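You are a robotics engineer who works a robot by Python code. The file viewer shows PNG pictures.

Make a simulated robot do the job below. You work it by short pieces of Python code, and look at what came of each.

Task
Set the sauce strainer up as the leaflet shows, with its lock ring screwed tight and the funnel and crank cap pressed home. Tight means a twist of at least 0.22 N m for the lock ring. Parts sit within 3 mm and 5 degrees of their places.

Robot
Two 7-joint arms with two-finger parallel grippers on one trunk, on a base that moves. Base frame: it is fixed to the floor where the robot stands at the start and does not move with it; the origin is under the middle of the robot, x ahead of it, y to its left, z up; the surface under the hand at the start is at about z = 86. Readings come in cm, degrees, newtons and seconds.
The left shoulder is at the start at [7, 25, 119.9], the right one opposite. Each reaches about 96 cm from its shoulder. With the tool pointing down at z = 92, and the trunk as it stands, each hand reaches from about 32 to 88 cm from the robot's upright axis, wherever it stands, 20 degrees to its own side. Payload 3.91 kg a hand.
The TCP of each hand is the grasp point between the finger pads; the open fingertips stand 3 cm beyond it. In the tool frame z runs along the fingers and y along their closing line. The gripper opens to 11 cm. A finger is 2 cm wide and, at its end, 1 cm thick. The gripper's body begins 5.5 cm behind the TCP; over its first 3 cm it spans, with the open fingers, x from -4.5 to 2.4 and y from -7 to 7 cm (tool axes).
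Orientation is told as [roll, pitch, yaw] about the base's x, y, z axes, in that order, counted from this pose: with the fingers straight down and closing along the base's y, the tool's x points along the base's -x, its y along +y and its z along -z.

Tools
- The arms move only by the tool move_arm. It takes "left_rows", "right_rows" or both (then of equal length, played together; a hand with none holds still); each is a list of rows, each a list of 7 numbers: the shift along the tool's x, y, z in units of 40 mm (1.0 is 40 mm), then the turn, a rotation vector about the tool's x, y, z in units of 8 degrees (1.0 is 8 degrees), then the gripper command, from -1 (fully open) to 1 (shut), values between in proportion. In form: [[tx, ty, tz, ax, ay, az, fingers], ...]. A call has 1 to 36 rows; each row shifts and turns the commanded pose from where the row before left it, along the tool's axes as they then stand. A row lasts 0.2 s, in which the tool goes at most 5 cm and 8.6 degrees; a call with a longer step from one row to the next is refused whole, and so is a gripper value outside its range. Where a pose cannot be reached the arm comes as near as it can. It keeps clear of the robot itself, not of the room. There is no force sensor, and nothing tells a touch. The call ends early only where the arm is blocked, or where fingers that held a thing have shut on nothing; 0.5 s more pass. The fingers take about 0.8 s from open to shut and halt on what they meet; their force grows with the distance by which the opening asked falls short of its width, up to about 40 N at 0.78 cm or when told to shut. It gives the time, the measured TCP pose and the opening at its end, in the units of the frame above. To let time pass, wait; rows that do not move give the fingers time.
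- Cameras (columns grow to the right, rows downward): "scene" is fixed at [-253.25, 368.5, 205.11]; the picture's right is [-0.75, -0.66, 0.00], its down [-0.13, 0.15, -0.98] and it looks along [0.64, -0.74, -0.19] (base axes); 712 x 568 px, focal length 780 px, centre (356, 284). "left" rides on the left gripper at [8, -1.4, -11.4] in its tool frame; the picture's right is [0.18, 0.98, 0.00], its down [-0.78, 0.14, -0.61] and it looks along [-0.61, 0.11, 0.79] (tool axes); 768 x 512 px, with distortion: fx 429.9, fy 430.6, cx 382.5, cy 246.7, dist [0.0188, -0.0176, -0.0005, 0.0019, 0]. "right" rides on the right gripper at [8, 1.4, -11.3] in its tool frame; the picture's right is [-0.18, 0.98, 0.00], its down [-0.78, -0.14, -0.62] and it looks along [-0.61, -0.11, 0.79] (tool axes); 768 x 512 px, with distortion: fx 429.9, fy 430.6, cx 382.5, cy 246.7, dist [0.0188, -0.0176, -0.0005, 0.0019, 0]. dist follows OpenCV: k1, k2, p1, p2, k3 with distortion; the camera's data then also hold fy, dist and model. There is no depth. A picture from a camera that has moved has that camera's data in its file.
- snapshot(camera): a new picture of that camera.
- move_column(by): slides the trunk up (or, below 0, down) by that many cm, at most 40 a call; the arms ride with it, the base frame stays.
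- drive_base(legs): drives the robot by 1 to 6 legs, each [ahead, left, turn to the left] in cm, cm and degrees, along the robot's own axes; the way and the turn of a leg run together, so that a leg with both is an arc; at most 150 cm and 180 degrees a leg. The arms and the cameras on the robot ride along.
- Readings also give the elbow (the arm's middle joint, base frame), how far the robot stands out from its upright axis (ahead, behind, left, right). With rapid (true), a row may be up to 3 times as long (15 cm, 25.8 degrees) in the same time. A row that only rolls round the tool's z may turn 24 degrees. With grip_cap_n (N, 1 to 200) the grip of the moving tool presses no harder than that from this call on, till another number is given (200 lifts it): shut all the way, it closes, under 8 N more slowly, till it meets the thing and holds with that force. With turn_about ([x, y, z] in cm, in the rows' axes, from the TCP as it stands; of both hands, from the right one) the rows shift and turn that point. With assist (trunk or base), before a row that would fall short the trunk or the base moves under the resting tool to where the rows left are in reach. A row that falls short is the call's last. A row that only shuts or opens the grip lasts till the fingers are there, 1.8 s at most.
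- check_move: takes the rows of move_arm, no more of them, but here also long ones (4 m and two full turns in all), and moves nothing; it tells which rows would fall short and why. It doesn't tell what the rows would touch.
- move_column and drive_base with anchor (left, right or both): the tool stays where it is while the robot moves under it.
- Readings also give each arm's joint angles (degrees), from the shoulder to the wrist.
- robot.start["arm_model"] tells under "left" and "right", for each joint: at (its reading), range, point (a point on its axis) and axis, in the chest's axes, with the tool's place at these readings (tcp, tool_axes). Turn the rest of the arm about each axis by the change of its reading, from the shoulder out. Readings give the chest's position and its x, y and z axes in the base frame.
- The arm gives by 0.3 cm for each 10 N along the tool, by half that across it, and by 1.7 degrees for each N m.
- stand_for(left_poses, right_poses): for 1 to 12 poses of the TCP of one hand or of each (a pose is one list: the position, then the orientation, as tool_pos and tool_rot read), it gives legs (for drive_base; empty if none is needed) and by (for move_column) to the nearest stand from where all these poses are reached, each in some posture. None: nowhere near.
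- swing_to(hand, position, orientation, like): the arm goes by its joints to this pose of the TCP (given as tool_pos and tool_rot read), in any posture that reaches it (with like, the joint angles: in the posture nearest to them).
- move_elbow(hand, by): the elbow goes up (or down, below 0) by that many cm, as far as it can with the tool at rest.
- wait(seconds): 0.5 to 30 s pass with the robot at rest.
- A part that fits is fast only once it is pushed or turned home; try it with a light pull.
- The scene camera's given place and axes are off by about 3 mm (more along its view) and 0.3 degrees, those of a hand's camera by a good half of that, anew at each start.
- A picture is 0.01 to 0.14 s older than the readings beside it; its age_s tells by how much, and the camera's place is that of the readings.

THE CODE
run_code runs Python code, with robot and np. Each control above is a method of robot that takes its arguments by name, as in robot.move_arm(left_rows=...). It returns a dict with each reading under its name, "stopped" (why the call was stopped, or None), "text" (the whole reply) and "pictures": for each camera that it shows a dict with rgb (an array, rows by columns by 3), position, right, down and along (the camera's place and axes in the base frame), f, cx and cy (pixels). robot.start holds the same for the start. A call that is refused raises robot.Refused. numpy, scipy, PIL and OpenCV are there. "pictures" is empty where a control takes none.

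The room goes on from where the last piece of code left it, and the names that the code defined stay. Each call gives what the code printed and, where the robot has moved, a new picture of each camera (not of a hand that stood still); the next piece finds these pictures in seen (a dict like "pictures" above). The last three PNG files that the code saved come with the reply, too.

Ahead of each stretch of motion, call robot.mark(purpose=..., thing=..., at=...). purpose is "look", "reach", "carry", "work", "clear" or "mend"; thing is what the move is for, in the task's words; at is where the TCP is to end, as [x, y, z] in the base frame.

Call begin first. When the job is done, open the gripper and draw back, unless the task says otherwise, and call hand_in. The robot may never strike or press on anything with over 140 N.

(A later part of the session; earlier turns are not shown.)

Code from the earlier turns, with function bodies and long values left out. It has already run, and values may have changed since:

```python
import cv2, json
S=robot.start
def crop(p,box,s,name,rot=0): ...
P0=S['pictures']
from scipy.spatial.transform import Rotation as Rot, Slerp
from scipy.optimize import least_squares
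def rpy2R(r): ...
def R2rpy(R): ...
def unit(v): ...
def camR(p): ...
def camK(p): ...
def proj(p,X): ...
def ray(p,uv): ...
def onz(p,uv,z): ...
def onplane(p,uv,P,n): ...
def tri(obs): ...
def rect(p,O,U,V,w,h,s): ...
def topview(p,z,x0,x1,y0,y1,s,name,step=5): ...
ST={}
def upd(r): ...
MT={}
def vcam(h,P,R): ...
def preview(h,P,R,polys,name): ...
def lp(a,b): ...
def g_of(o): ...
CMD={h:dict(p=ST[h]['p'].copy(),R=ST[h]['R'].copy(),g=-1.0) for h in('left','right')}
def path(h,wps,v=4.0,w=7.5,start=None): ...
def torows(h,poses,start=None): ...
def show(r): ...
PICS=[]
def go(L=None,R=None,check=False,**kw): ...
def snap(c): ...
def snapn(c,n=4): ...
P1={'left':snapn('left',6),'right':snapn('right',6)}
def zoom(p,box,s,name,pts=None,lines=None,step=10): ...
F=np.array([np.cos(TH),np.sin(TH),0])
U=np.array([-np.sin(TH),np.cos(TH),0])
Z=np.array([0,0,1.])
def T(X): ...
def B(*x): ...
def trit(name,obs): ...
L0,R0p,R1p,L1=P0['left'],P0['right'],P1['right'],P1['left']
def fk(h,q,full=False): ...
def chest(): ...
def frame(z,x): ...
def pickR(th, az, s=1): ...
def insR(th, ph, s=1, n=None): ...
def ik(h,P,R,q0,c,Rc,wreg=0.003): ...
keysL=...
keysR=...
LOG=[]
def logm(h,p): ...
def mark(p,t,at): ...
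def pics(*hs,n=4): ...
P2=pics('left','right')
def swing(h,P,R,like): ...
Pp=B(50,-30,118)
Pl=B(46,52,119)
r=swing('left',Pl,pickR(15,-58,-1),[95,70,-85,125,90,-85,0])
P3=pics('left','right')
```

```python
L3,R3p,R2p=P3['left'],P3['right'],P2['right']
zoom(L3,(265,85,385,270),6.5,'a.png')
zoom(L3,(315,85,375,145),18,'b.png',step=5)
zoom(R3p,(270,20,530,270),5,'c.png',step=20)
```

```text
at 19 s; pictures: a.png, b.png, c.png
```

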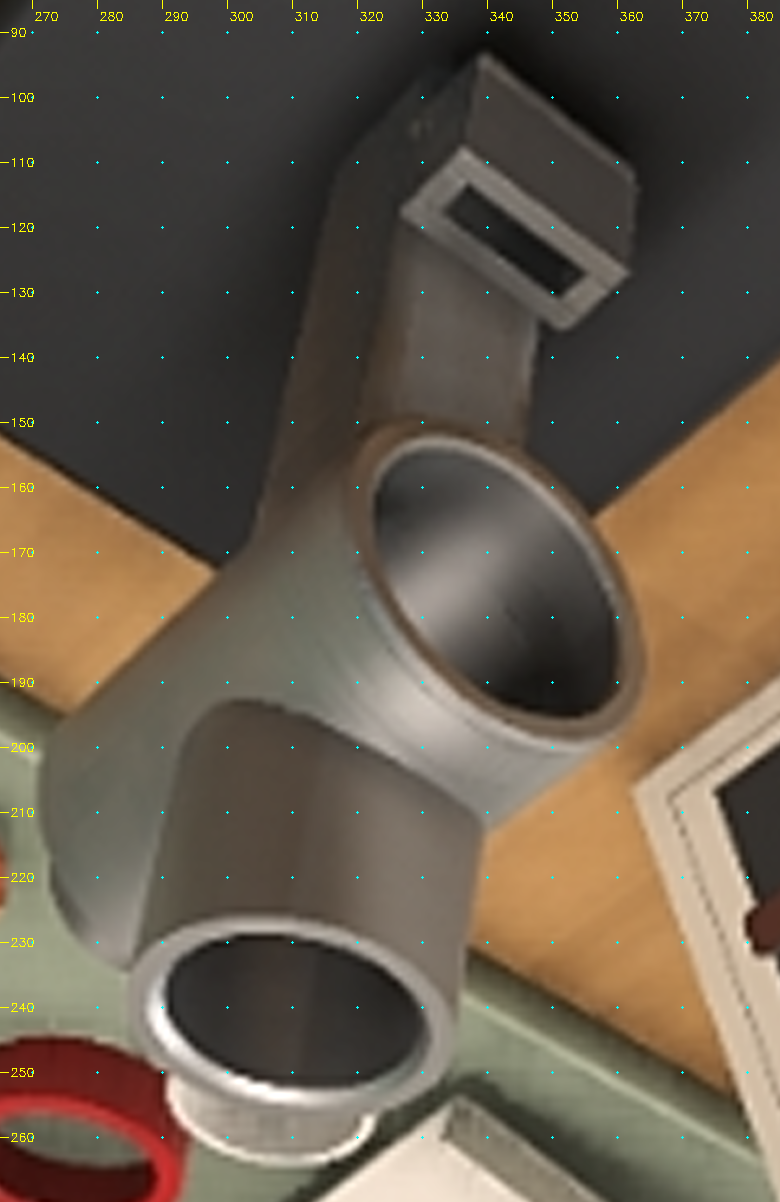

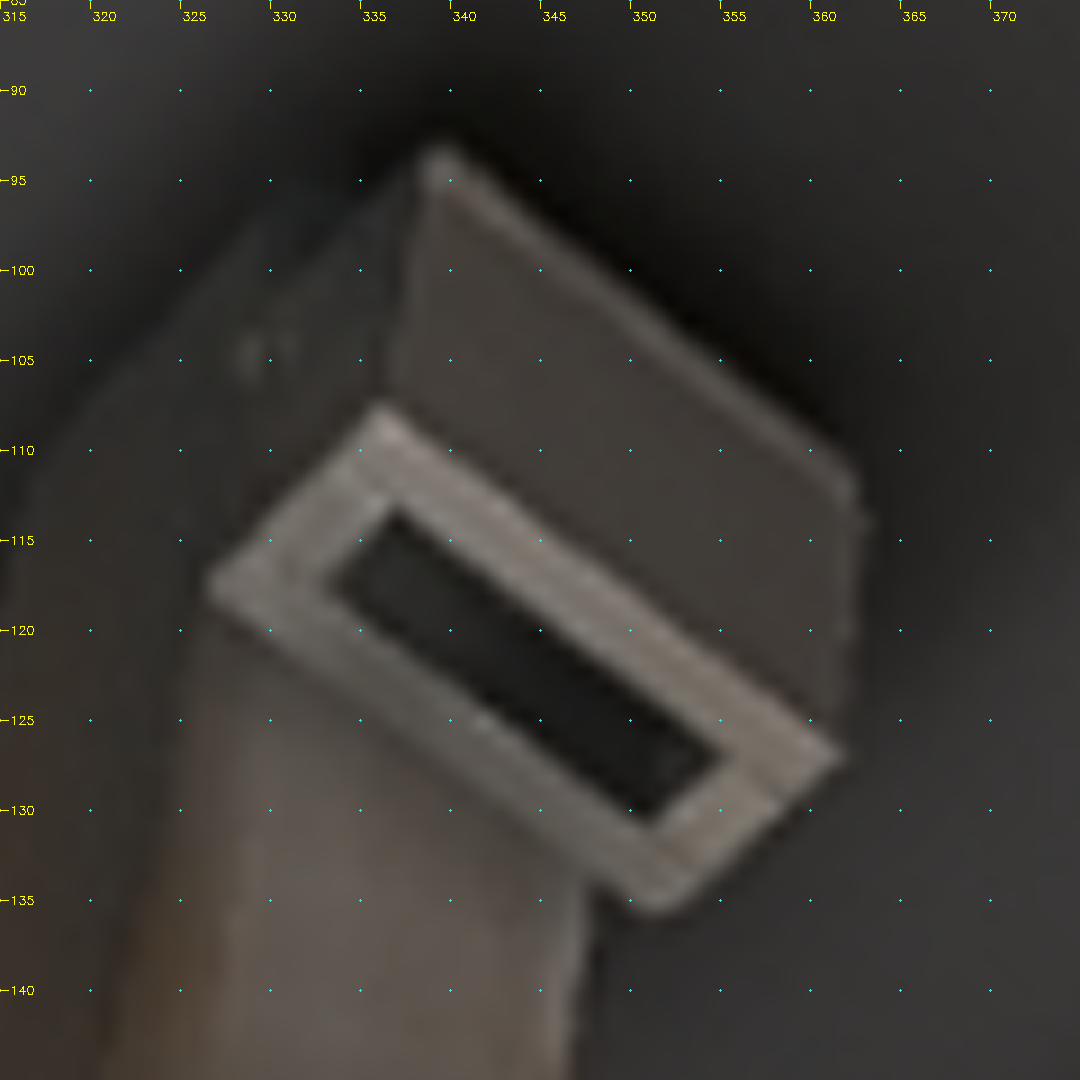

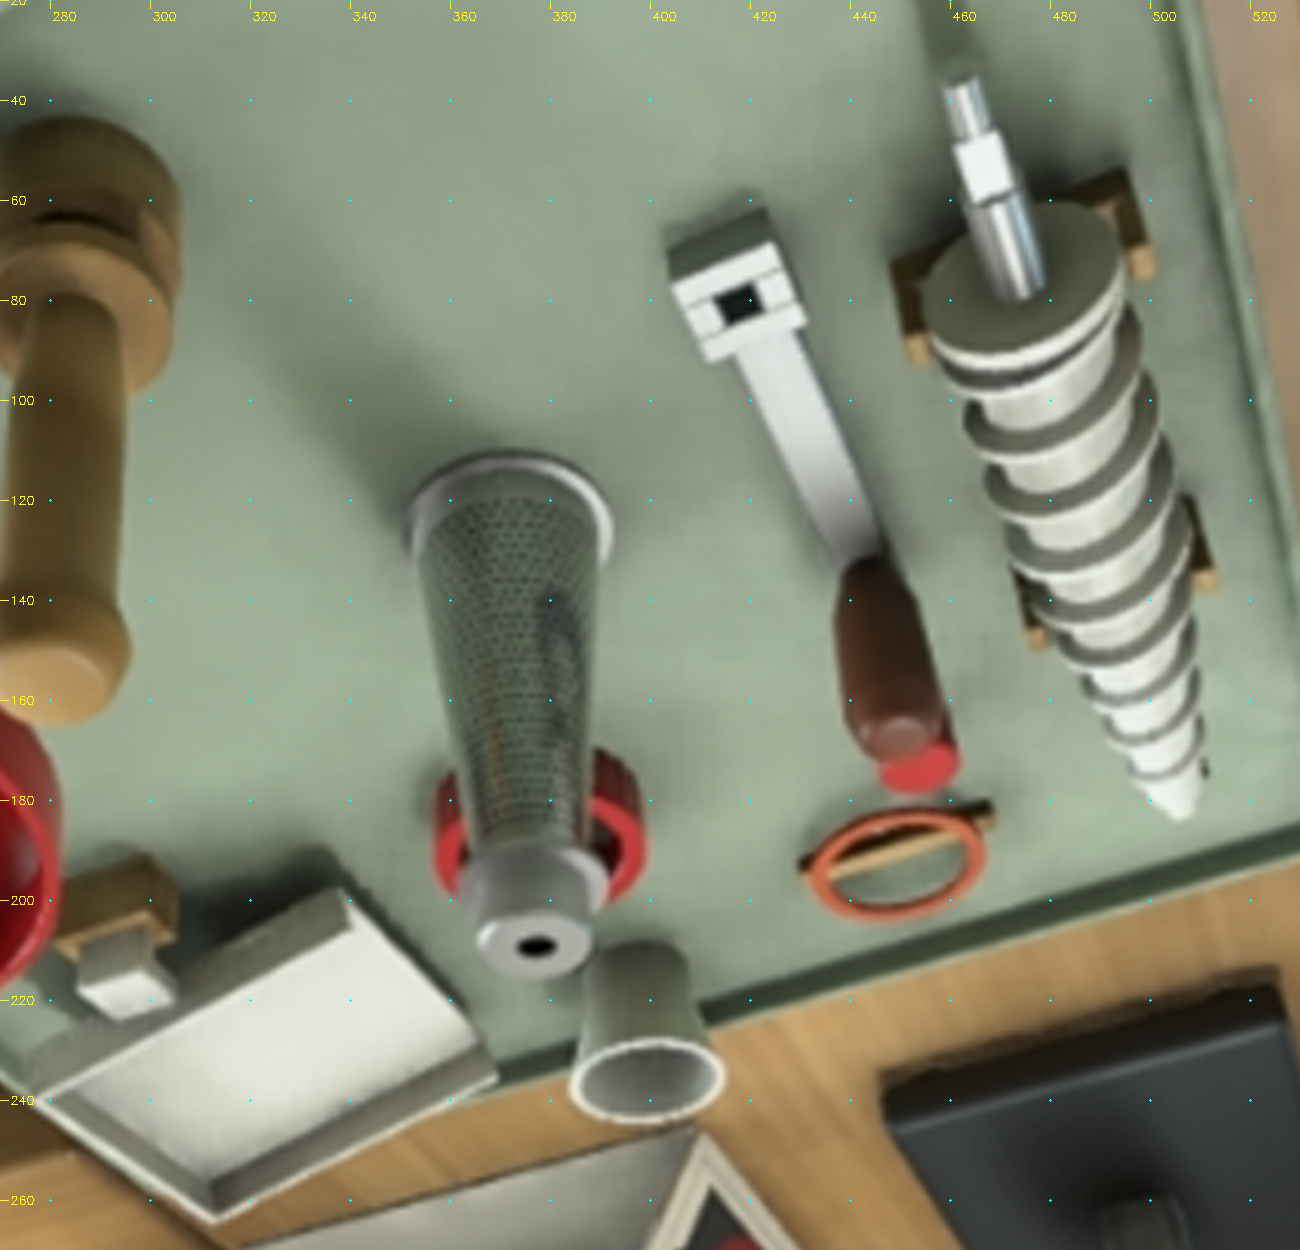

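```python
L2=P2['left']
for p in(L0,L1,L2,L3): p['h']='left'
for p in(R0p,R1p,R2p,R3p): p['h']='right'
c1=trit('leaf BR',[(L0,(267,166.8)),(L3,(362.3,206.5)),(R0p,(696,124)),(R2p,(625,125))])
c2=trit('leaf TR',[(L2,(246,89.5)),(L1,(200,243))])
# gripper masks (open fingers)
MASK={}
m=np.full((512,768),255,np.uint8); cv2.fillPoly(m,[np.array([(0,300),(55,250),(80,248),(150,165),(200,128),(237,130),(237,185),(190,272),(545,315),(508,225),(525,180),(560,185),(605,235),(660,325),(690,335),(768,470),(768,512),(0,512)])],0); MASK['left']=m
m=np.full((512,768),255,np.uint8); cv2.fillPoly(m,[np.array([(0,450),(70,325),(100,320),(160,230),(205,180),(235,178),(252,222),(215,315),(575,268),(526,185),(528,128),(562,123),(615,162),(685,250),(720,255),(768,330),(768,512),(0,512)])],0); MASK['right']=m
LO=B(c1); LV=B(c2)-LO; LV=unit(LV-U*np.dot(LV,U)); print(T(LV))
SC=16
def leafrect(p):
    O=LO+U*43+LV*31; im=rect(p,O,-U,-LV,44,32,SC); q=dict(p); q['rgb']=p.get('mask',MASK[p['h']]); mk=rect(q,O,-U,-LV,44,32,SC)
    return cv2.cvtColor(im,cv2.COLOR_RGB2GRAY),mk>250
def leafpt(x,y): return LO+U*43+LV*31-U*x/SC-LV*y/SC
def subpix(res):
    _,mx,_,(x,y)=cv2.minMaxLoc(res)
    if x in(0,res.shape[1]-1) or y in(0,res.shape[0]-1): return None
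    dx=0.5*(res[y,x-1]-res[y,x+1])/(res[y,x-1]-2*res[y,x]+res[y,x+1]); dy=0.5*(res[y-1,x]-res[y+1,x])/(res[y-1,x]-2*res[y,x]+res[y+1,x])
    return x+dx,y+dy,mx
def leaftracks(views,refs):
    RS=[leafrect(p) for p in views]; tr=[]; W=16;SR=14; used=[]
    for ri in refs:
        g,mk=RS[ri]; ok=cv2.erode(mk.astype(np.uint8),np.ones((2*W+3,2*W+3))); ok[:34]=0;ok[-34:]=0;ok[:,:34]=0;ok[:,-34:]=0
        cs=cv2.goodFeaturesToTrack(cv2.GaussianBlur(g,(0,0),1.5),70,0.04,22,mask=ok,blockSize=9)
        for x,y in cs[:,0].astype(int):
            if any(np.hypot(x-a,y-b)<18 for a,b in used): continue
            used.append((x,y)); t=cv2.GaussianBlur(g,(0,0),1.2)[y-W:y+W+1,x-W:x+W+1]; o=[(views[ri],proj(views[ri],leafpt(x,y))[0])]
            for j,(g2,m2) in enumerate(RS):
                if j==ri or not m2[y-W-4:y+W+5,x-W-4:x+W+5].all(): continue
                s=subpix(cv2.matchTemplate(cv2.GaussianBlur(g2,(0,0),1.0)[y-W-SR:y+W+SR+1,x-W-SR:x+W+SR+1],t,cv2.TM_CCOEFF_NORMED))
                if s and s[2]>0.9: o.append((views[j],proj(views[j],leafpt(x+s[0]-SR,y+s[1]-SR))[0]))
            if len(o)>1: tr.append(o)
    return tr
VIEWS=[L0,L1,L2,L3,R0p,R1p,R2p,R3p]
TR=leaftracks(VIEWS[:7],[3,1,0]); print(len(TR),[sum(any(p is v for p,_ in o) for o in TR) for v in VIEWS])
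for o in TR[::4]:
    X,e=tri(o); print(T(X),[[i for i,v in enumerate(VIEWS) if v is p][0] for p,_ in o],np.array(e).ravel())
```

```text
leaf BR [65.979 23.51  86.445] [array([-1.2, -0.5]), array([1. , 0.1]), array([ 0.3, -2.2]), array([1.4, 0.9])]
leaf TR [ 80.682  23.549 112.882] [array([-0.9,  0.3]), array([ 0.8, -0.2])]
[ 0.486 -0.     0.874]
80 [51, 47, 5, 71, 8, 1, 19, 0]
[ 74.751  55.759 102.217] [3, 1] [ 1.   1.8  0.3 -1.9]
[68.01  48.338 90.163] [3, 0] [ 0.2  0.2  0.  -0.2]
[70.229 34.144 94.062] [3, 0, 1] [ 0.6  1.1 -0.1  0.4  0.  -2.6]
[66.619 25.767 87.619] [3, 0, 4, 6] [ 0.5  0.3 -0.1 -0.4  0.6 -1.5  0.2  1.3]
[72.84  27.749 98.571] [3, 0, 1, 6] [ 0.4  1.  -0.4 -0.1 -0.2 -3.1  1.1  0.9]
[ 74.19   33.909 101.043] [3, 1] [ 0.7  1.6  0.1 -2.2]
[67.82  25.434 89.723] [3, 0, 4, 6] [ 0.5  0.3 -0.1 -0.4  0.5 -1.6  0.3  1.3]
[70.188 32.553 93.954] [3, 0, 1, 6] [ 0.3  0.9 -0.2 -0.  -0.3 -3.2  0.9  1. ]
[68.184 60.512 90.365] [3, 0] [ 0.1  0.1 -0.  -0. ]
[67.933 58.573 89.932] [3, 0] [ 0.  0. -0. -0.]
[69.09  37.219 92.07 ] [3, 0] [ 0.2  0.3  0.1 -0.3]
[66.741 58.136 87.82 ] [3, 0] [ 0.1  0.1 -0.  -0. ]
[71.658 25.879 96.36 ] [3, 0, 1, 4, 6] [ 0.6  0.9 -0.6  0.  -0.1 -2.8  0.7 -1.1  0.5  1.6]
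[66.547 35.871 87.616] [3, 0, 6] [ 0.1  0.1 -0.1 -0.7  0.5  0.4]
[66.605 37.231 87.72 ] [3, 0, 6] [-0.   0.1  0.1 -0.6  0.3  0.5]
[70.025 49.081 93.639] [3, 0, 1] [ 0.8  1.1 -0.1  0.6 -0.  -2.7]
[ 79.741  41.444 111.19 ] [1, 2] [-0.  0.  0. -0.]
[ 74.254  26.688 101.13 ] [1, 6] [-0.9 -2.1  1.4  1.5]
[70.03  46.187 93.83 ] [0, 1] [-0.2  1.  -0.2 -1.7]
[70.146 47.576 93.966] [0, 1] [-0.2  1.  -0.2 -1.8]
at 19 s; pictures: none, as the robot has not moved
```

```python
def pert(p,d):
    """d: 3 shift (cam axes, cm), 3 rot (cam axes, deg)"""
    q=dict(p); M=camR(p); q['position']=p['position']+M.T@d[:3]; M2=(M.T@Rot.from_rotvec(np.radians(d[3:])).as_matrix()).T
    q['right'],q['down'],q['along']=M2; return q
def norm_uv(p,uv): return cv2.undistortPoints(np.array([[uv]],float),camK(p),np.array(p['dist'],float))[0,0]
def ba(tracks,sv=(0.05,0.1),sm=(0.17,0.17),spx=0.3,verbose=True):
    views=[]
    for o in tracks:
        for p,_ in o:
            if not any(p is v for v in views): views.append(p)
    vi=np.array([[i for i,v in enumerate(views) if v is p][0] for o in tracks for p,_ in o]); ti=np.array([k for k,o in enumerate(tracks) for _ in o])
    n=np.array([np.r_[norm_uv(p,uv),1] for o in tracks for p,uv in o]); nd=n/np.linalg.norm(n,axis=1)[:,None]
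    def cams(x): return [pert(v,(x[:6] if v['h']=='left' else x[6:12])+x[12+6*i:18+6*i]) for i,v in enumerate(views)]
    def res(x,full=False):
        cs=cams(x); Ms=np.array([camR(c) for c in cs])[vi]; Cs=np.array([c['position'] for c in cs])[vi]
        d=np.einsum('nji,nj->ni',Ms,nd); A=np.eye(3)-d[:,:,None]*d[:,None,:]; w=np.ones(len(ti))
        for it in range(2):
            AA=np.zeros((len(tracks),3,3));bb=np.zeros((len(tracks),3)); np.add.at(AA,ti,A*w[:,None,None]); np.add.at(bb,ti,np.einsum('nij,nj->ni',A,Cs)*w[:,None])
            X=np.linalg.solve(AA,bb[...,None])[...,0]; w=1/np.sum((X[ti]-Cs)**2,1)
        c=np.einsum('nij,nj->ni',Ms,X[ti]-Cs); e=(c[:,:2]/c[:,2:]-n[:,:2])*430
        if full: return e,X
        e=e.ravel()/spx; e=np.sign(e)*np.sqrt(8*(np.sqrt(1+e*e/4)-1))
        return np.r_[e,x[:12]/np.tile(np.repeat(sm,3),2),x[12:]/np.tile(np.repeat(sv,3),len(views))]
    s=least_squares(res,np.zeros(12+6*len(views))); e,X=res(s.x,True); sd=np.sqrt(np.diag(np.linalg.inv(s.jac.T@s.jac)))
    if verbose:
        print('cost',s.cost,'rms',np.sqrt(np.mean(e**2)),'\n L',s.x[:6],sd[:6],'\n R',s.x[6:12],sd[6:12])
        for i,v in enumerate(views): print('  ',v.get('name'),s.x[12+6*i:18+6*i],(vi==i).sum(),np.sqrt(np.mean(e[vi==i]**2)).round(2))
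    return s.x,views,cams(s.x),X,e
for v,nm in zip(VIEWS,'L0 L1 L2 L3 R0 R1 R2 R3'.split()): v['name']=nm
o=ba(TR,sv=(1e-4,1e-4)); o=ba(TR,sv=(0.07,0.12))
for h,p,R,c in LOG: print(h,R.T@(c['position']-p),np.degrees(Rot.from_matrix((camR(c)@R).T@MT[h][1]).as_rotvec()))
```

```text
cost 53.39934320270733 rms 0.12981744966801723 
 L [ 0.003  0.399 -0.536 -0.241  0.244  0.135] [0.082 0.062 0.013 0.042 0.072 0.047] 
 R [ 0.388  0.35  -0.259  0.06   0.286  0.068] [0.085 0.1   0.115 0.1   0.081 0.085]
   L3 [-0.  0. -0. -0. -0.  0.] 71 0.11
   L1 [ 0. -0.  0.  0.  0. -0.] 47 0.15
   L0 [-0.  0.  0. -0.  0. -0.] 51 0.08
   R0 [-0. -0.  0.  0. -0. -0.] 8 0.16
   R2 [ 0.  0. -0. -0.  0.  0.] 19 0.12
   R1 [-0.  0.  0. -0. -0.  0.] 1 0.49
   L2 [-0.  0.  0. -0. -0. -0.] 5 0.26
cost 12.8469982150989 rms 0.06139627969384748 
 L [-0.017 -0.07  -0.176 -0.09   0.022  0.044] [0.129 0.13  0.118 0.112 0.123 0.116] 
 R [ 0.069  0.018  0.025 -0.034  0.084 -0.045] [0.151 0.131 0.138 0.136 0.136 0.123]
   L3 [-0.005  0.053 -0.055 -0.113  0.019  0.005] 71 0.05
   L1 [ 0.005 -0.073  0.028  0.108 -0.002 -0.029] 47 0.06
   L0 [ 0.005  0.008 -0.01  -0.037  0.008  0.048] 51 0.06
   R0 [ 0.016 -0.034 -0.005  0.084  0.058 -0.055] 8 0.08
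   R2 [ 0.007  0.028 -0.    -0.078  0.031  0.015] 19 0.08
   R1 [-0.011  0.009  0.01  -0.023 -0.047  0.018] 1 0.08
   L2 [-0.008 -0.001  0.007 -0.003 -0.013 -0.002] 5 0.09
left [  8.063  -1.456 -11.41 ] [0. 0. 0.]
left [  7.883  -1.43  -11.52 ] [ 0.16  -0.039  0.078]
right [  8.028   1.384 -11.482] [0. 0. 0.]
right [  8.005   1.672 -11.478] [ 0.227  0.226 -0.234]
left [  7.94   -1.424 -11.527] [0.031 0.139 0.031]
right [  8.123   1.587 -11.196] [-0.036  0.261  0.07 ]
left [  7.977  -1.476 -11.282] [0.094 0.025 0.1  ]
right [  7.929   1.525 -11.292] [ 0.143  0.151 -0.007]
at 19 s; pictures: none, as the robot has not moved
```

```python
zoom(R2p,(450,165,580,285),9,'a.png')
zoom(R3p,(270,180,380,270),11,'b.png')
zoom(R1p,(275,0,590,135),4.6,'c.png')
```

```text
at 19 s; pictures: a.png, b.png, c.png
```

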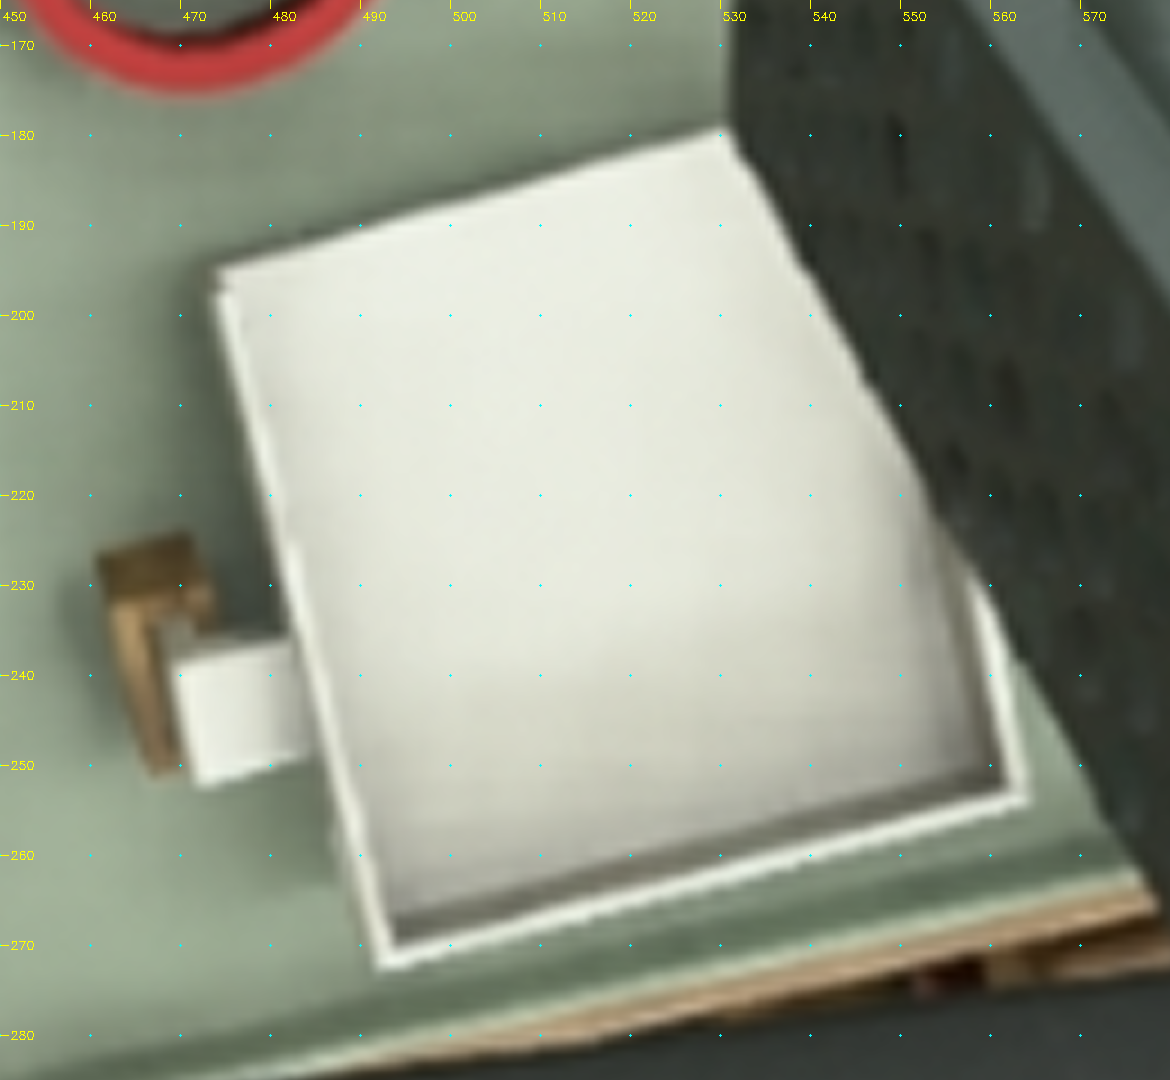

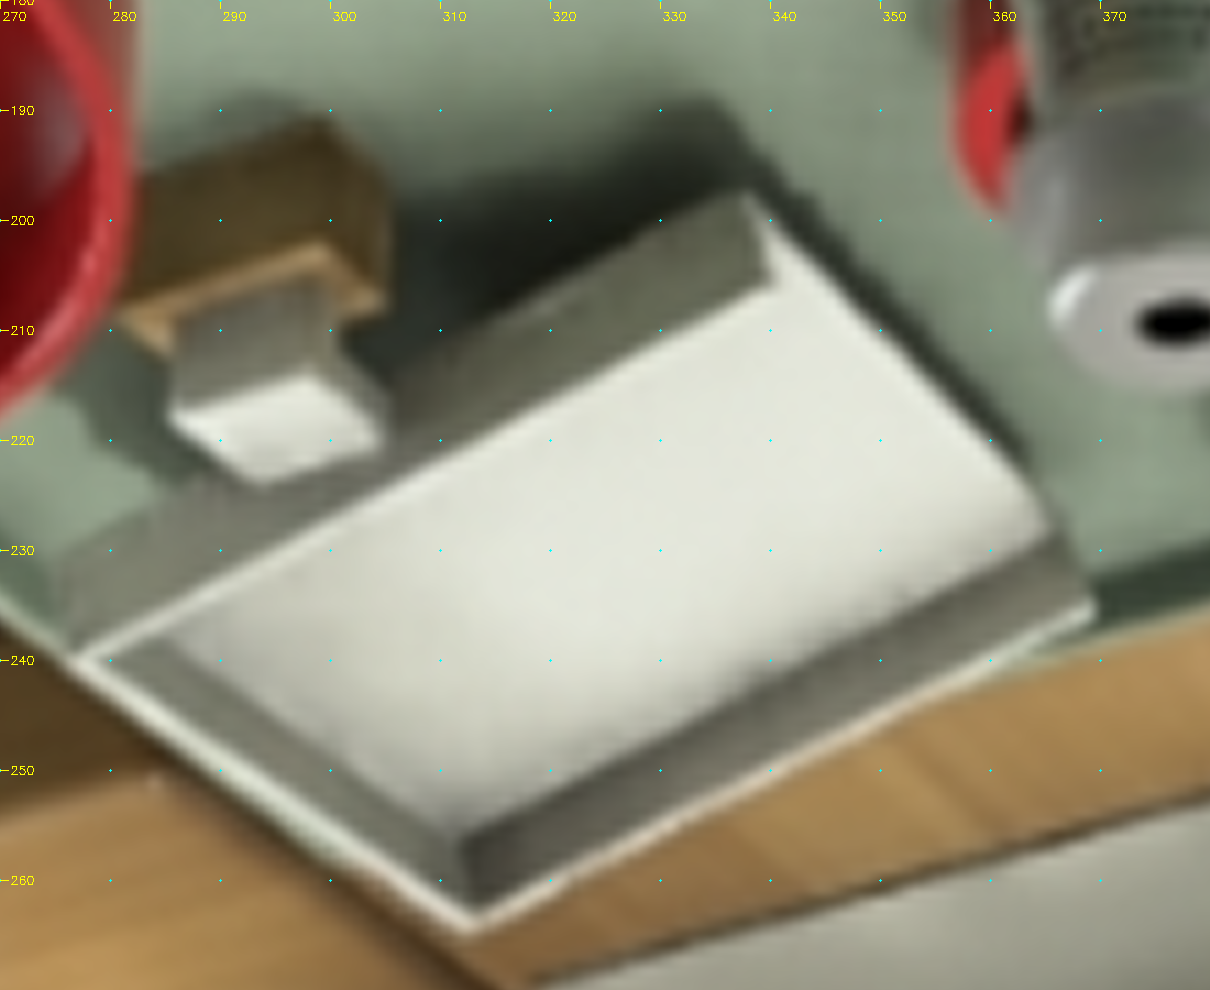

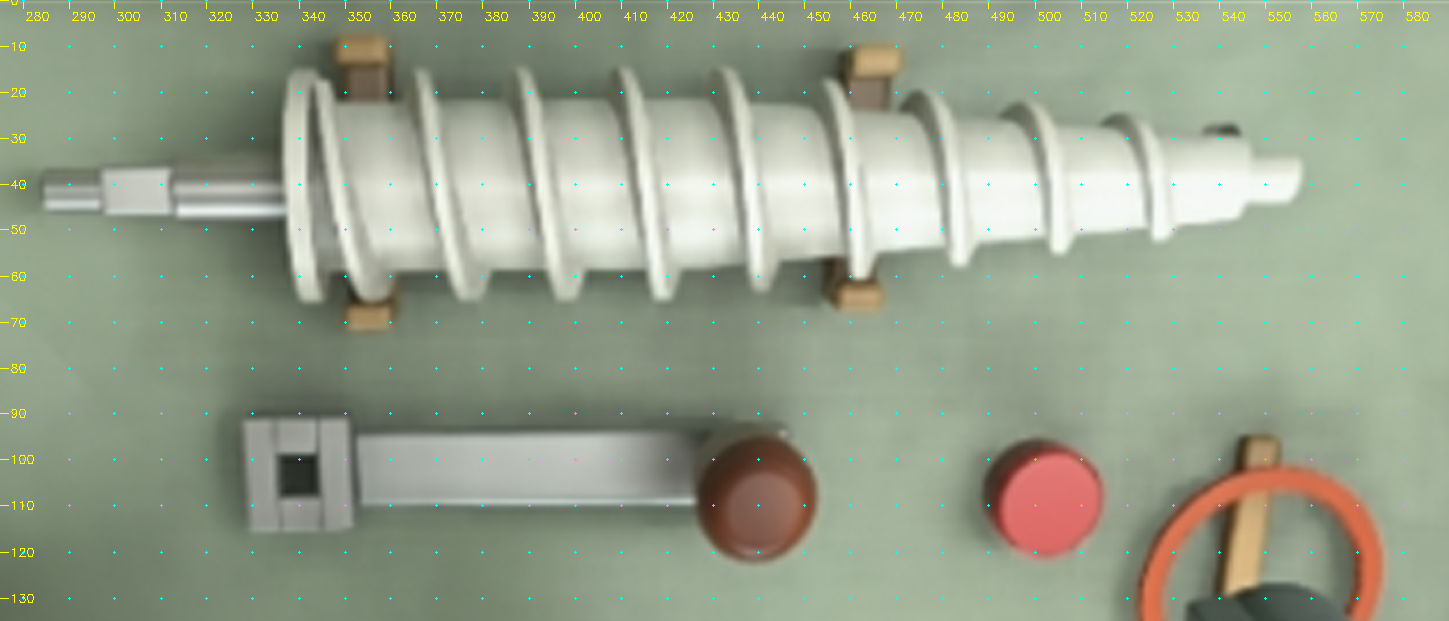

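```python
# nominal mounts (mean over readings)
def refit_mounts():
    for h,nom in(('left',[8,-1.42,-11.37]),('right',[8,1.42,-11.33])):
        Rs=Rot.from_matrix([camR(c)@R for hh,p,R,c in LOG if hh==h]).mean().as_matrix()
        MT[h]=(np.array(nom),Rs)
refit_mounts(); print(MT)
def fuse(p,h,P,R):
    """mean of the camera's own pose data and the pose from the tool reading"""
    c=vcam(h,P,R); q=dict(p); q['h']=h; q['position']=(np.array(p['position'])+c['position'])/2
    M=Rot.from_matrix([camR(p),camR(c)]).mean().as_matrix(); q['right'],q['down'],q['along']=M
    q['tR']=M.T@MT[h][1]; q['tP']=q['position']-q['tR']@MT[h][0]; return q
for v,i in zip([L0,L1,R0p,R1p,L2,R2p,L3,R3p],range(8)):
    if 'tR' not in v:
        LOG[i]=LOG[i][:3]+({k:x for k,x in LOG[i][3].items() if k!='rgb'},)
        v.update(fuse(v,v['h'],LOG[i][1],LOG[i][2]))
HP={
'pan BRT':[(L0,(74.3,203.8)),(R0p,(518.5,217.5)),(L1,(73.3,65.8)),(R2p,(491.8,272.9)),(R3p,(275.8,240.2))],
'pan BLT':[(L1,(153.5,66.8)),(R2p,(564.4,254.3)),(R3p,(313,265))],
'arm near':[(L0,(68,160.3)),(R0p,(513,176.8)),(L1,(31.7,19.2)),(R2p,(468.8,238.6)),(R3p,(298.3,213.5))],
'arm far':[(L0,(66.5,174)),(R0p,(507.3,191)),(L1,(45,34.3)),(R2p,(471.9,252.7)),(R3p,(284.8,217.7))],
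'block NRT':[(L0,(68.5,149.5)),(R0p,(507,167.3)),(R2p,(462,231.6)),(R3p,(299.3,202))],
'pan FLT':[(L0,(175,160.3)),(R0p,(614,144.5)),(R3p,(369.8,236.2))],
'pan FRT':[(L0,(90,127.3)),(R2p,(473.7,197.3)),(R3p,(340.3,205.6))],
'screen top':[(R0p,(514.5,75)),(R1p,(383.3,219.3)),(R3p,(377.2,209.2))],
'sock NL':[(L3,(336,107.2)),(L0,(414,142.7))],
'sock NR':[(L3,(326,117.5)),(L0,(402.3,137))],
'hub':[(R1p,(339.8,103.4)),(R3p,(417.5,80.4))],
}
def runba():
    global BAx,CAM,PT
    BAx,vs,cs,X,e=ba(TR+list(HP.values()),sv=(0.05,0.08))
    CAM={v['name']:c for v,c in zip(vs,cs)}; k=sum(len(o) for o in TR); PT={}
    for i,(nm,o) in enumerate(HP.items()):
        PT[nm]=X[len(TR)+i]; print(nm,T(PT[nm]),e[k:k+len(o)].round(1).ravel()); k+=len(o)
    return X
X=runba()
zs=(PT['sock NL'][2]+PT['sock NR'][2])/2
print([T(onz(CAM['L3'],uv,zs)) for uv in[(336,107.2),(362,127),(351.5,136.3),(326,117.5)]])
print([T(onz(CAM['L3'],uv,zs-0.15)) for uv in[(337,113),(355.5,127),(351,131),(332.8,117.3)]])
```

```text
{'left': (array([  8.  ,  -1.42, -11.37]), array([[ 0.179,  0.984,  0.001],
       [-0.776,  0.141, -0.615],
       [-0.605,  0.109,  0.789]])), 'right': (array([  8.  ,   1.42, -11.33]), array([[-0.179,  0.984,  0.   ],
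       [-0.775, -0.141, -0.616],
       [-0.606, -0.11 ,  0.788]]))}
cost 24.067337424107485 rms 0.08806286622051727 
 L [ 0.041 -0.103 -0.202 -0.121  0.029  0.064] [0.091 0.1   0.097 0.086 0.094 0.084] 
 R [ 0.118  0.058  0.128 -0.02   0.136 -0.087] [0.097 0.107 0.105 0.105 0.1   0.082]
   L3 [-0.001  0.019 -0.024 -0.029  0.007 -0.014] 73 0.03
   L1 [-0.023 -0.037  0.03   0.04  -0.005 -0.014] 51 0.09
   L0 [ 0.021  0.011 -0.023 -0.041 -0.006  0.036] 59 0.07
   R0 [ 0.003 -0.008 -0.02   0.039  0.003  0.033] 14 0.12
   R2 [ 0.019  0.007  0.022 -0.026  0.046 -0.009] 25 0.14
   R1 [-0.017  0.003  0.01  -0.019 -0.012 -0.049] 3 0.1
   L2 [ 0.006 -0.002 -0.001  0.004  0.01   0.005] 5 0.02
   R3 [ 0.005  0.003 -0.     0.002 -0.006  0.006] 9 0.18
pan BRT [79.821  2.945 91.809] [-0.4  0.1 -0.3 -0.   0.2  0.1  0.3 -0.2  0.1 -0. ]
pan BLT [79.798 12.879 91.372] [-0.1  0.   0.1 -0.4 -0.4  0.1]
arm near [74.73   1.007 90.018] [ 0.1 -0.  -0.1 -0.1 -0.4 -0.5  0.2  0.3  0.   0.1]
arm far [76.944  0.937 90.021] [-0.1 -0.2 -0.   0.1  0.4  0.3 -0.2 -0.1  0.1  0.1]
block NRT [74.12   0.328 88.654] [ 0.2 -0.2 -0.1 -0.1 -0.   0.5  0.3 -0. ]
pan FLT [69.137 12.847 89.034] [-0.3  0.3  0.4 -0.   0.1 -0.4]
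pan FRT [69.048  2.866 89.506] [ 0.  -0.  -0.  -0.3 -0.3  0.2]
screen top [59.91  -5.748 98.724] [ 0.1  0.  -0.1 -0.1 -0.1  0. ]
sock NL [51.102 38.114 92.895] [ 0.  0.  0. -0.]
sock NR [51.087 36.539 92.951] [ 0.1  0.1  0.1 -0.1]
hub [ 52.339 -10.3    87.526] [ 0.   0.2  0.2 -0.1]
[array([51.091, 38.132, 92.923]), array([54.339, 38.108, 92.923]), array([54.3  , 36.492, 92.923]), array([51.086, 36.522, 92.923])]
[array([51.606, 37.584, 92.773]), array([53.936, 37.562, 92.773]), array([53.916, 36.869, 92.773]), array([51.607, 36.903, 92.773])]
at 19 s; pictures: none, as the robot has not moved
```

```python
print(T(onplane(CAM['R3'],(365.5,228),B(0,12.55,0),U)),T(onplane(CAM['R3'],(312,256),B(0,12.55,0),U)),T(onplane(CAM['R3'],(338,197),B(0,2.8,0),U)),T(onplane(CAM['R3'],(299.5,190.5),B(0,0.33,0),U)))
EST={'left':dict(p=L3['tP'],R=L3['tR'],g=-1.0),'right':dict(p=R3p['tP'],R=R3p['tR'],g=-1.0)}
def rotv(ax,deg): return Rot.from_rotvec(unit(ax)*np.radians(deg)).as_matrix()
def smooth(ps,start):
    s=(start['p'],start['R'],start['g']); a=[s,s]+ps+[ps[-1],ps[-1]]; out=[]
    for i in range(1,len(a)-1):
        w=[.25,.5,.25]; t=a[i-1:i+2]
        out.append((sum(k*x[0] for k,x in zip(w,t)),Rot.from_matrix([x[1] for x in t]).mean(w).as_matrix(),sum(k*x[2] for k,x in zip(w,t))))
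    return out
def dR(R1,R2): return np.degrees(Rot.from_matrix(R1@R2.T).as_rotvec())
def blend(h,P,R,k):
    e=EST[h]; e['p']=e['p']+k*(P-e['p']); e['R']=Rot.from_rotvec(k*Rot.from_matrix(R@e['R'].T).as_rotvec()).as_matrix()@e['R']
def mv(L=None,R=None,check=False,sm=True,k=0.4,**kw):
    pl={}
    for h,w in(('left',L),('right',R)):
        if w is not None:
            pl[h]=path(h,w,start=EST[h])
            if sm and len(pl[h])>1: pl[h]=smooth(pl[h],EST[h])
    n=max(len(x) for x in pl.values())
    for h in pl: pl[h]+=[pl[h][-1]]*(n-len(pl[h]))
    if check:
        idx=np.unique(np.linspace(0,n-1,min(n,36)).round().astype(int))
        t=robot.check_move(**{h+'_rows':torows(h,[pl[h][i] for i in idx],EST[h]) for h in pl})['text']; print(n,'rows:',t); return t
    for i in range(0,n,36):
        r=robot.move_arm(**{h+'_rows':torows(h,pl[h][i:i+36],EST[h]) for h in pl},**kw); upd(r)
        for h in pl:
            e=pl[h][min(i+35,n-1)]; EST[h]=dict(p=e[0],R=e[1],g=e[2])
        if r['stopped']: break
    print('t',r['time'],'stopped:',r['stopped'],'chest z',r['chest position'][2])
    for h in pl:
        print(' ',h,'at',T(ST[h]['p']),'err',T(ST[h]['p']-EST[h]['p']),T(dR(ST[h]['R'],EST[h]['R'])),'open',ST[h]['o'],'q',ST[h]['q'].round(),'elb',T(r[h+'_elbow']).round())
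        blend(h,ST[h]['p'],ST[h]['R'],1.0 if r['stopped'] else k)
    if r['stopped']: print(r['text'])
    return r
NV=[4]; V={}
def view(h,k=0.3,n=4):
    raw=snapn(h,n); logm(h,raw); p=fuse(raw,h,ST[h]['p'],ST[h]['R']); p['name']=h[0].upper()+str(NV[0]); NV[0]+=1; V[p['name']]=p
    Rr=camR(raw).T@MT[h][1]; Rr=Rot.from_matrix(Rr).as_matrix(); blend(h,raw['position']-Rr@MT[h][0],Rr,k)
    p['est']=dict(EST[h]); p['open']=ST[h]['o']
    CAM[p['name']]=pert(p,BAx[:6] if h=='left' else BAx[6:12]); print('view',p['name'],'tcp',T(p['tP'])); return CAM[p['name']]
Rpan=rotv(F,-2.6)@pickR(12.4,0,-1)
print(T(Rpan[:,1]))
Wtop=B(74.6,12.74,90.23)
Ppan=Wtop-Rpan[:,2]*1.9
pre=Ppan-Rpan[:,2]*6
w=[(B(57,26,117),pickR(13,-20,-1),g_of(7)),(pre-Rpan[:,2]*5,Rpan,g_of(3.5)),(pre,Rpan)]
mv(L=w+[(Ppan,Rpan)],check=True)
mark('reach','juice pan',Ppan)
mv(L=w)
a=view('left'); b=view('right')
```

```text
[69.693 12.55  87.531] [79.746 12.55  89.811] [69.314  2.8   87.911] [74.215  0.33  86.578]
[-0.     0.999 -0.045]
21 rows: every row is in reach
t 23.1 stopped: None chest z 131.69
  left at [72.773 12.842 97.82 ] err [-0.13  -0.248 -0.118] [-0.135 -0.014 -0.301] open 3.63 q [ 77.   8. -93.  70.  69. -73.  64.] elb [ 49.  45. 122.]
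view L4 tcp [72.703 12.885 97.86 ]
view R5 tcp [ 49.969 -29.996 117.979]
at 23 s; pictures: scene, left
```

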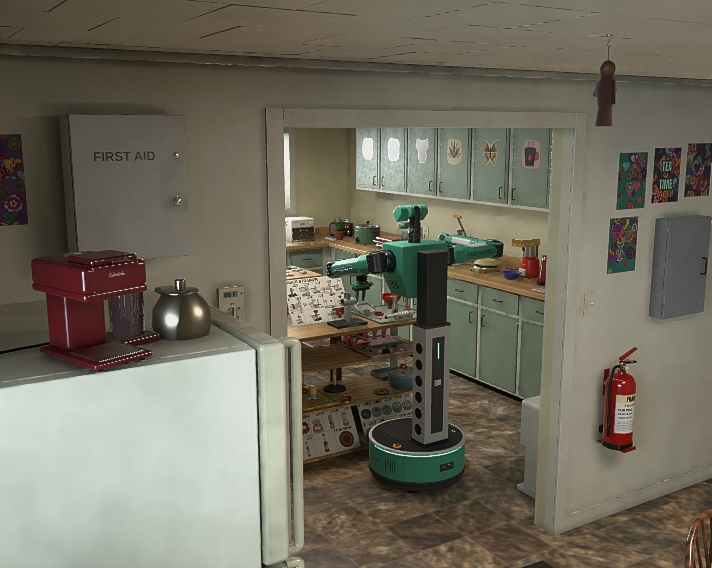

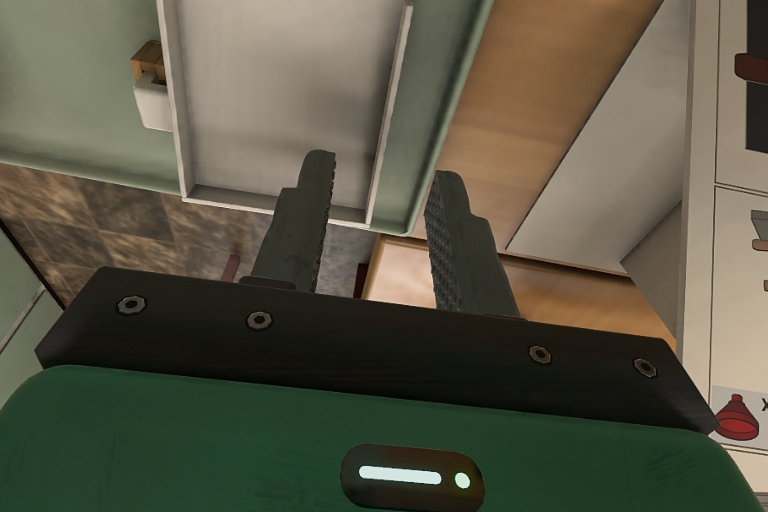

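```python
def tp(p,X): return p['tP']+np.atleast_2d(X)@p['tR'].T
def fingers(p,o):
    return [tp(p,[[1,s*o/2,-3],[1,s*o/2,3],[-1,s*o/2,3],[-1,s*o/2,-3]]) for s in(1,-1)]+[tp(p,[[1,s*o/2,3],[1,s*(o/2+1),3]]) for s in(1,-1)]
zoom(a,(115,25,215,215),6,'a.png',pts=[PT[k] for k in('pan BRT','arm near','arm far','block NRT')])
zoom(a,(270,0,500,260),5,'b.png',pts=[PT['pan BLT'],PT['pan FLT'],Wtop],lines=fingers(a,3.63),step=20)
zoom(b,(250,170,470,310),6,'c.png',lines=fingers(a,3.63),step=20)
```

```text
at 23 s; pictures: a.png, b.png, c.png
```

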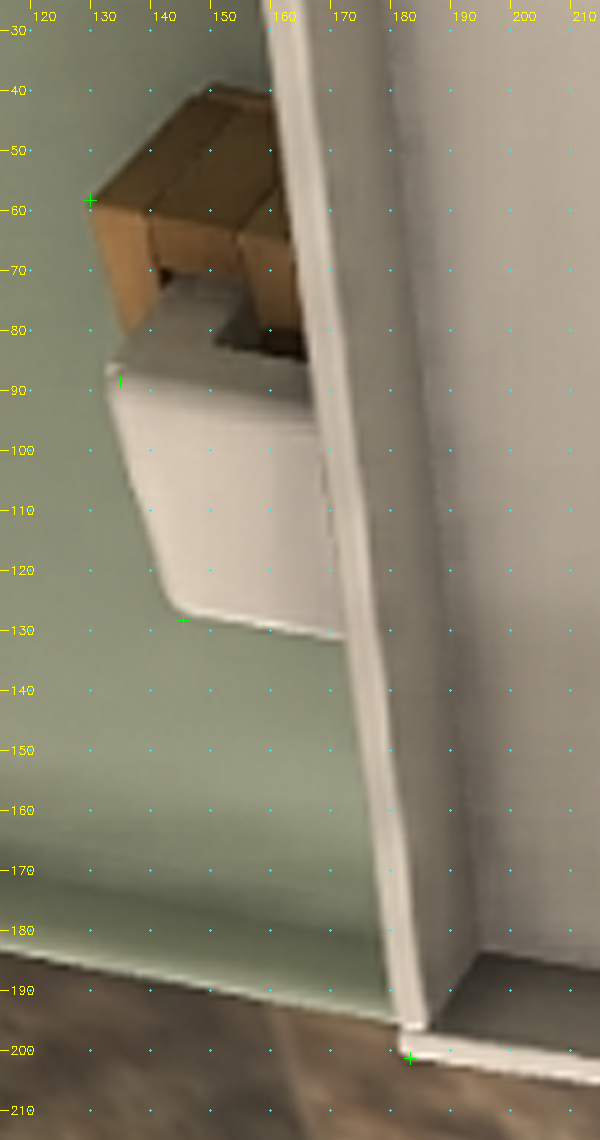

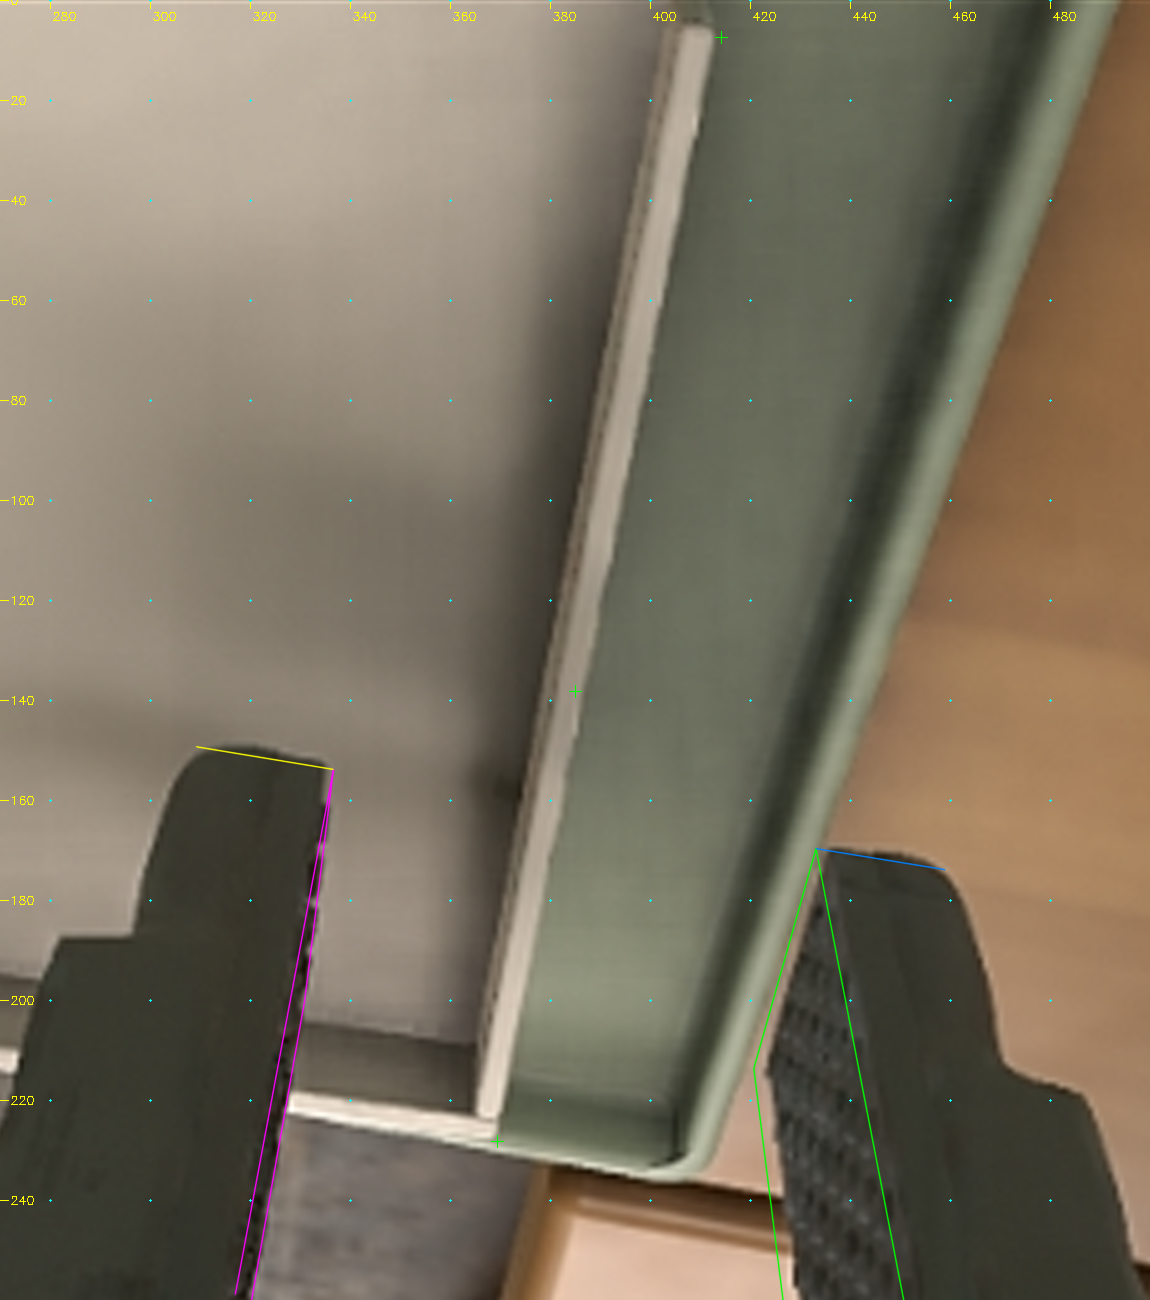

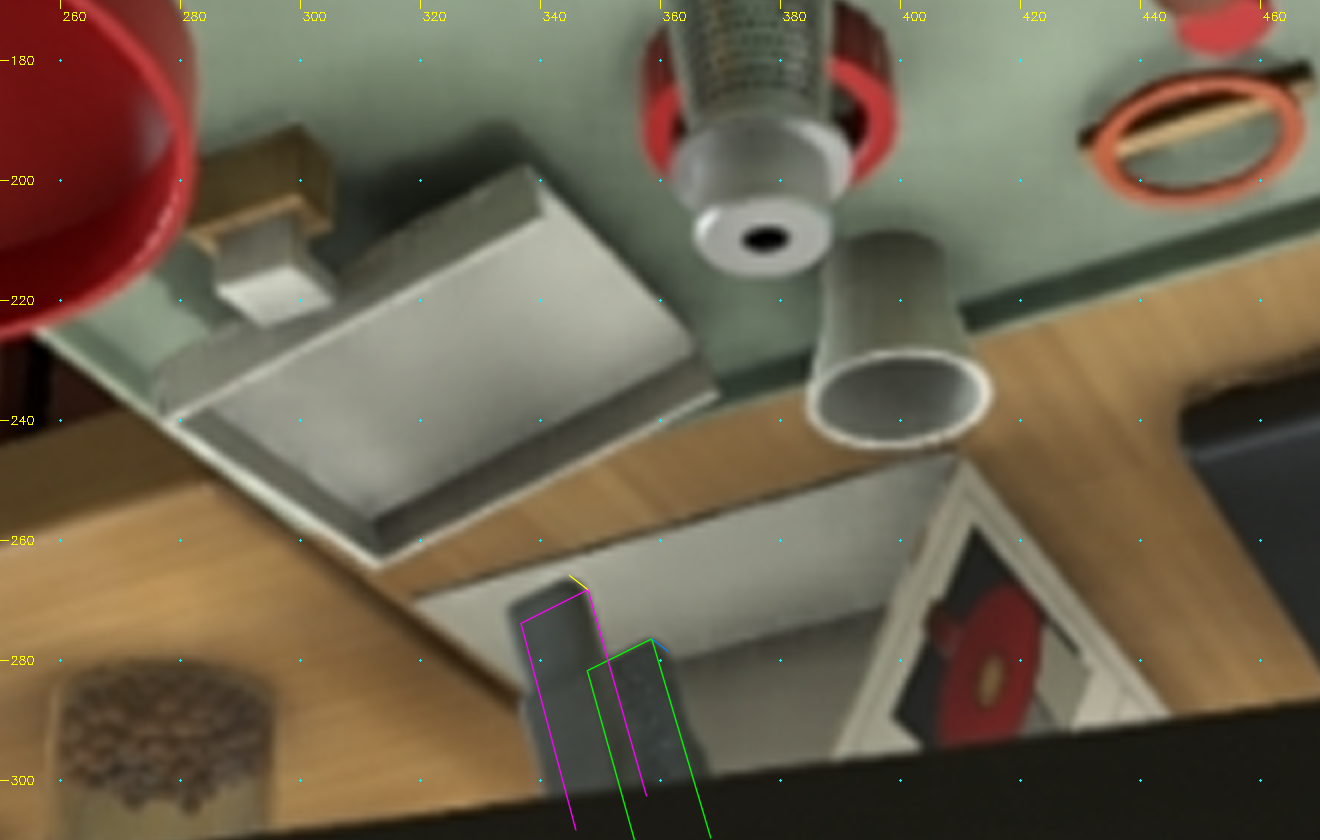

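```python
L4=V['L4']
HP['pan BRT'].append((L4,(181.8,200.3))); HP['arm near'].append((L4,(132.8,88))); HP['arm far'].append((L4,(143.5,127.3))); HP['block NRT'].append((L4,(129.3,58.5)))
HP['pan BLT'].append((L4,(369.3,227.6))); HP['pan FLT'].append((L4,(412.8,5.5)))
def settool(c):
    h=c['h']; d=BAx[:6] if h=='left' else BAx[6:12]
    M=(camR(c).T@Rot.from_rotvec(-np.radians(d[3:])).as_matrix()).T; pos=c['position']-M.T@d[:3]
    c['tR']=Rot.from_matrix(M.T@MT[h][1]).as_matrix(); c['tP']=pos-c['tR']@MT[h][0]; return c
def runba(show=(),verbose=False):
    global BAx,PT,LEAFX
    BAx,vs,cs,X,e=ba(TR+list(HP.values()),sv=(0.05,0.08),verbose=verbose); print('mounts',BAx[:12])
    CAM.update({v['name']:settool(c) for v,c in zip(vs,cs)}); k=sum(len(o) for o in TR); PT={}; LEAFX=X[:len(TR)]
    for i,(nm,o) in enumerate(HP.items()):
        PT[nm]=X[len(TR)+i]
        if any(s in nm for s in show): print(nm,T(PT[nm]),e[k:k+len(o)].round(1).ravel())
        k+=len(o)
runba(['pan','arm','block','sock'])
a=CAM['L4']; print(T(a['tP']),T(EST['left']['p']))
EST['left'].update(p=a['tP'],R=a['tR'])
pu=unit((PT['pan BLT']+PT['pan FLT'])-(PT['pan BRT']+PT['pan FRT'])); pf=unit((PT['pan BLT']+PT['pan BRT'])-(PT['pan FLT']+PT['pan FRT'])); print(T(pu),T(pf),pu@pf)
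pn=unit(np.cross(pf,pu)); Rpan=frame(-pn,-pf)
Wtop=(PT['pan BLT']+PT['pan FLT'])/2-pu*0.125; Ppan=Wtop+pn*1.8
mv(L=[(Ppan,Rpan,None,2)])
mv(L=[(None,None,1.0)],k=0)
a=view('left',k=0)
```

```text
mounts [ 0.074 -0.088 -0.177 -0.116 -0.032  0.069  0.102  0.061  0.137 -0.015  0.148 -0.085]
pan BRT [79.776  2.916 91.836] [-0.4 -0.1 -0.4 -0.2  0.1 -0.   0.2 -0.2  0.2 -0.1  0.1  0.2]
pan BLT [79.763 12.881 91.393] [ 0.2 -0.   0.2 -0.5 -0.3  0.2 -0.1  0. ]
arm near [74.705  0.98  90.071] [-0.   0.  -0.1 -0.  -0.4 -0.3  0.1  0.4 -0.   0.2  0.1 -0.2]
arm far [76.898  0.908 90.062] [-0.2 -0.3 -0.  -0.   0.3  0.3 -0.3 -0.1  0.2  0.1  0.1  0.2]
block NRT [74.136  0.331 88.662] [ 0.5  0.1 -0.   0.1  0.1  0.7  0.1  0.  -0.2 -0.3]
pan FLT [69.11  12.817 89.065] [-0.3  0.2  0.4 -0.1  0.1 -0.4  0.   0.1]
pan FRT [69.029  2.851 89.532] [ 0.1 -0.  -0.1 -0.3 -0.3  0.2]
sock NL [51.108 38.098 92.912] [ 0.  0.  0. -0.]
sock NR [51.092 36.524 92.969] [ 0.1  0.1  0.1 -0.1]
[72.719 12.899 97.861] [72.786 12.972 97.893]
[ 0.003  0.999 -0.046] [0.977 0.006 0.212] -0.00047317259686726254
t 24.8 stopped: None chest z 131.8
  left at [74.033 12.868 92.06 ] err [-0.022  0.062  0.068] [-0.03   0.215 -0.05 ] open 3.63 q [ 73.   5. -95.  61.  68. -68.  60.] elb [ 49.  43. 120.]
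t 25.8 stopped: None chest z 131.8
  left at [74.178 12.839 92.1  ] err [0.132 0.009 0.081] [-0.018  0.129 -0.03 ] open 0.19 q [ 73.   5. -95.  61.  68. -68.  60.] elb [ 49.  43. 120.]
view L6 tcp [74.237 12.836 92.074]
at 26 s; pictures: scene, left
```

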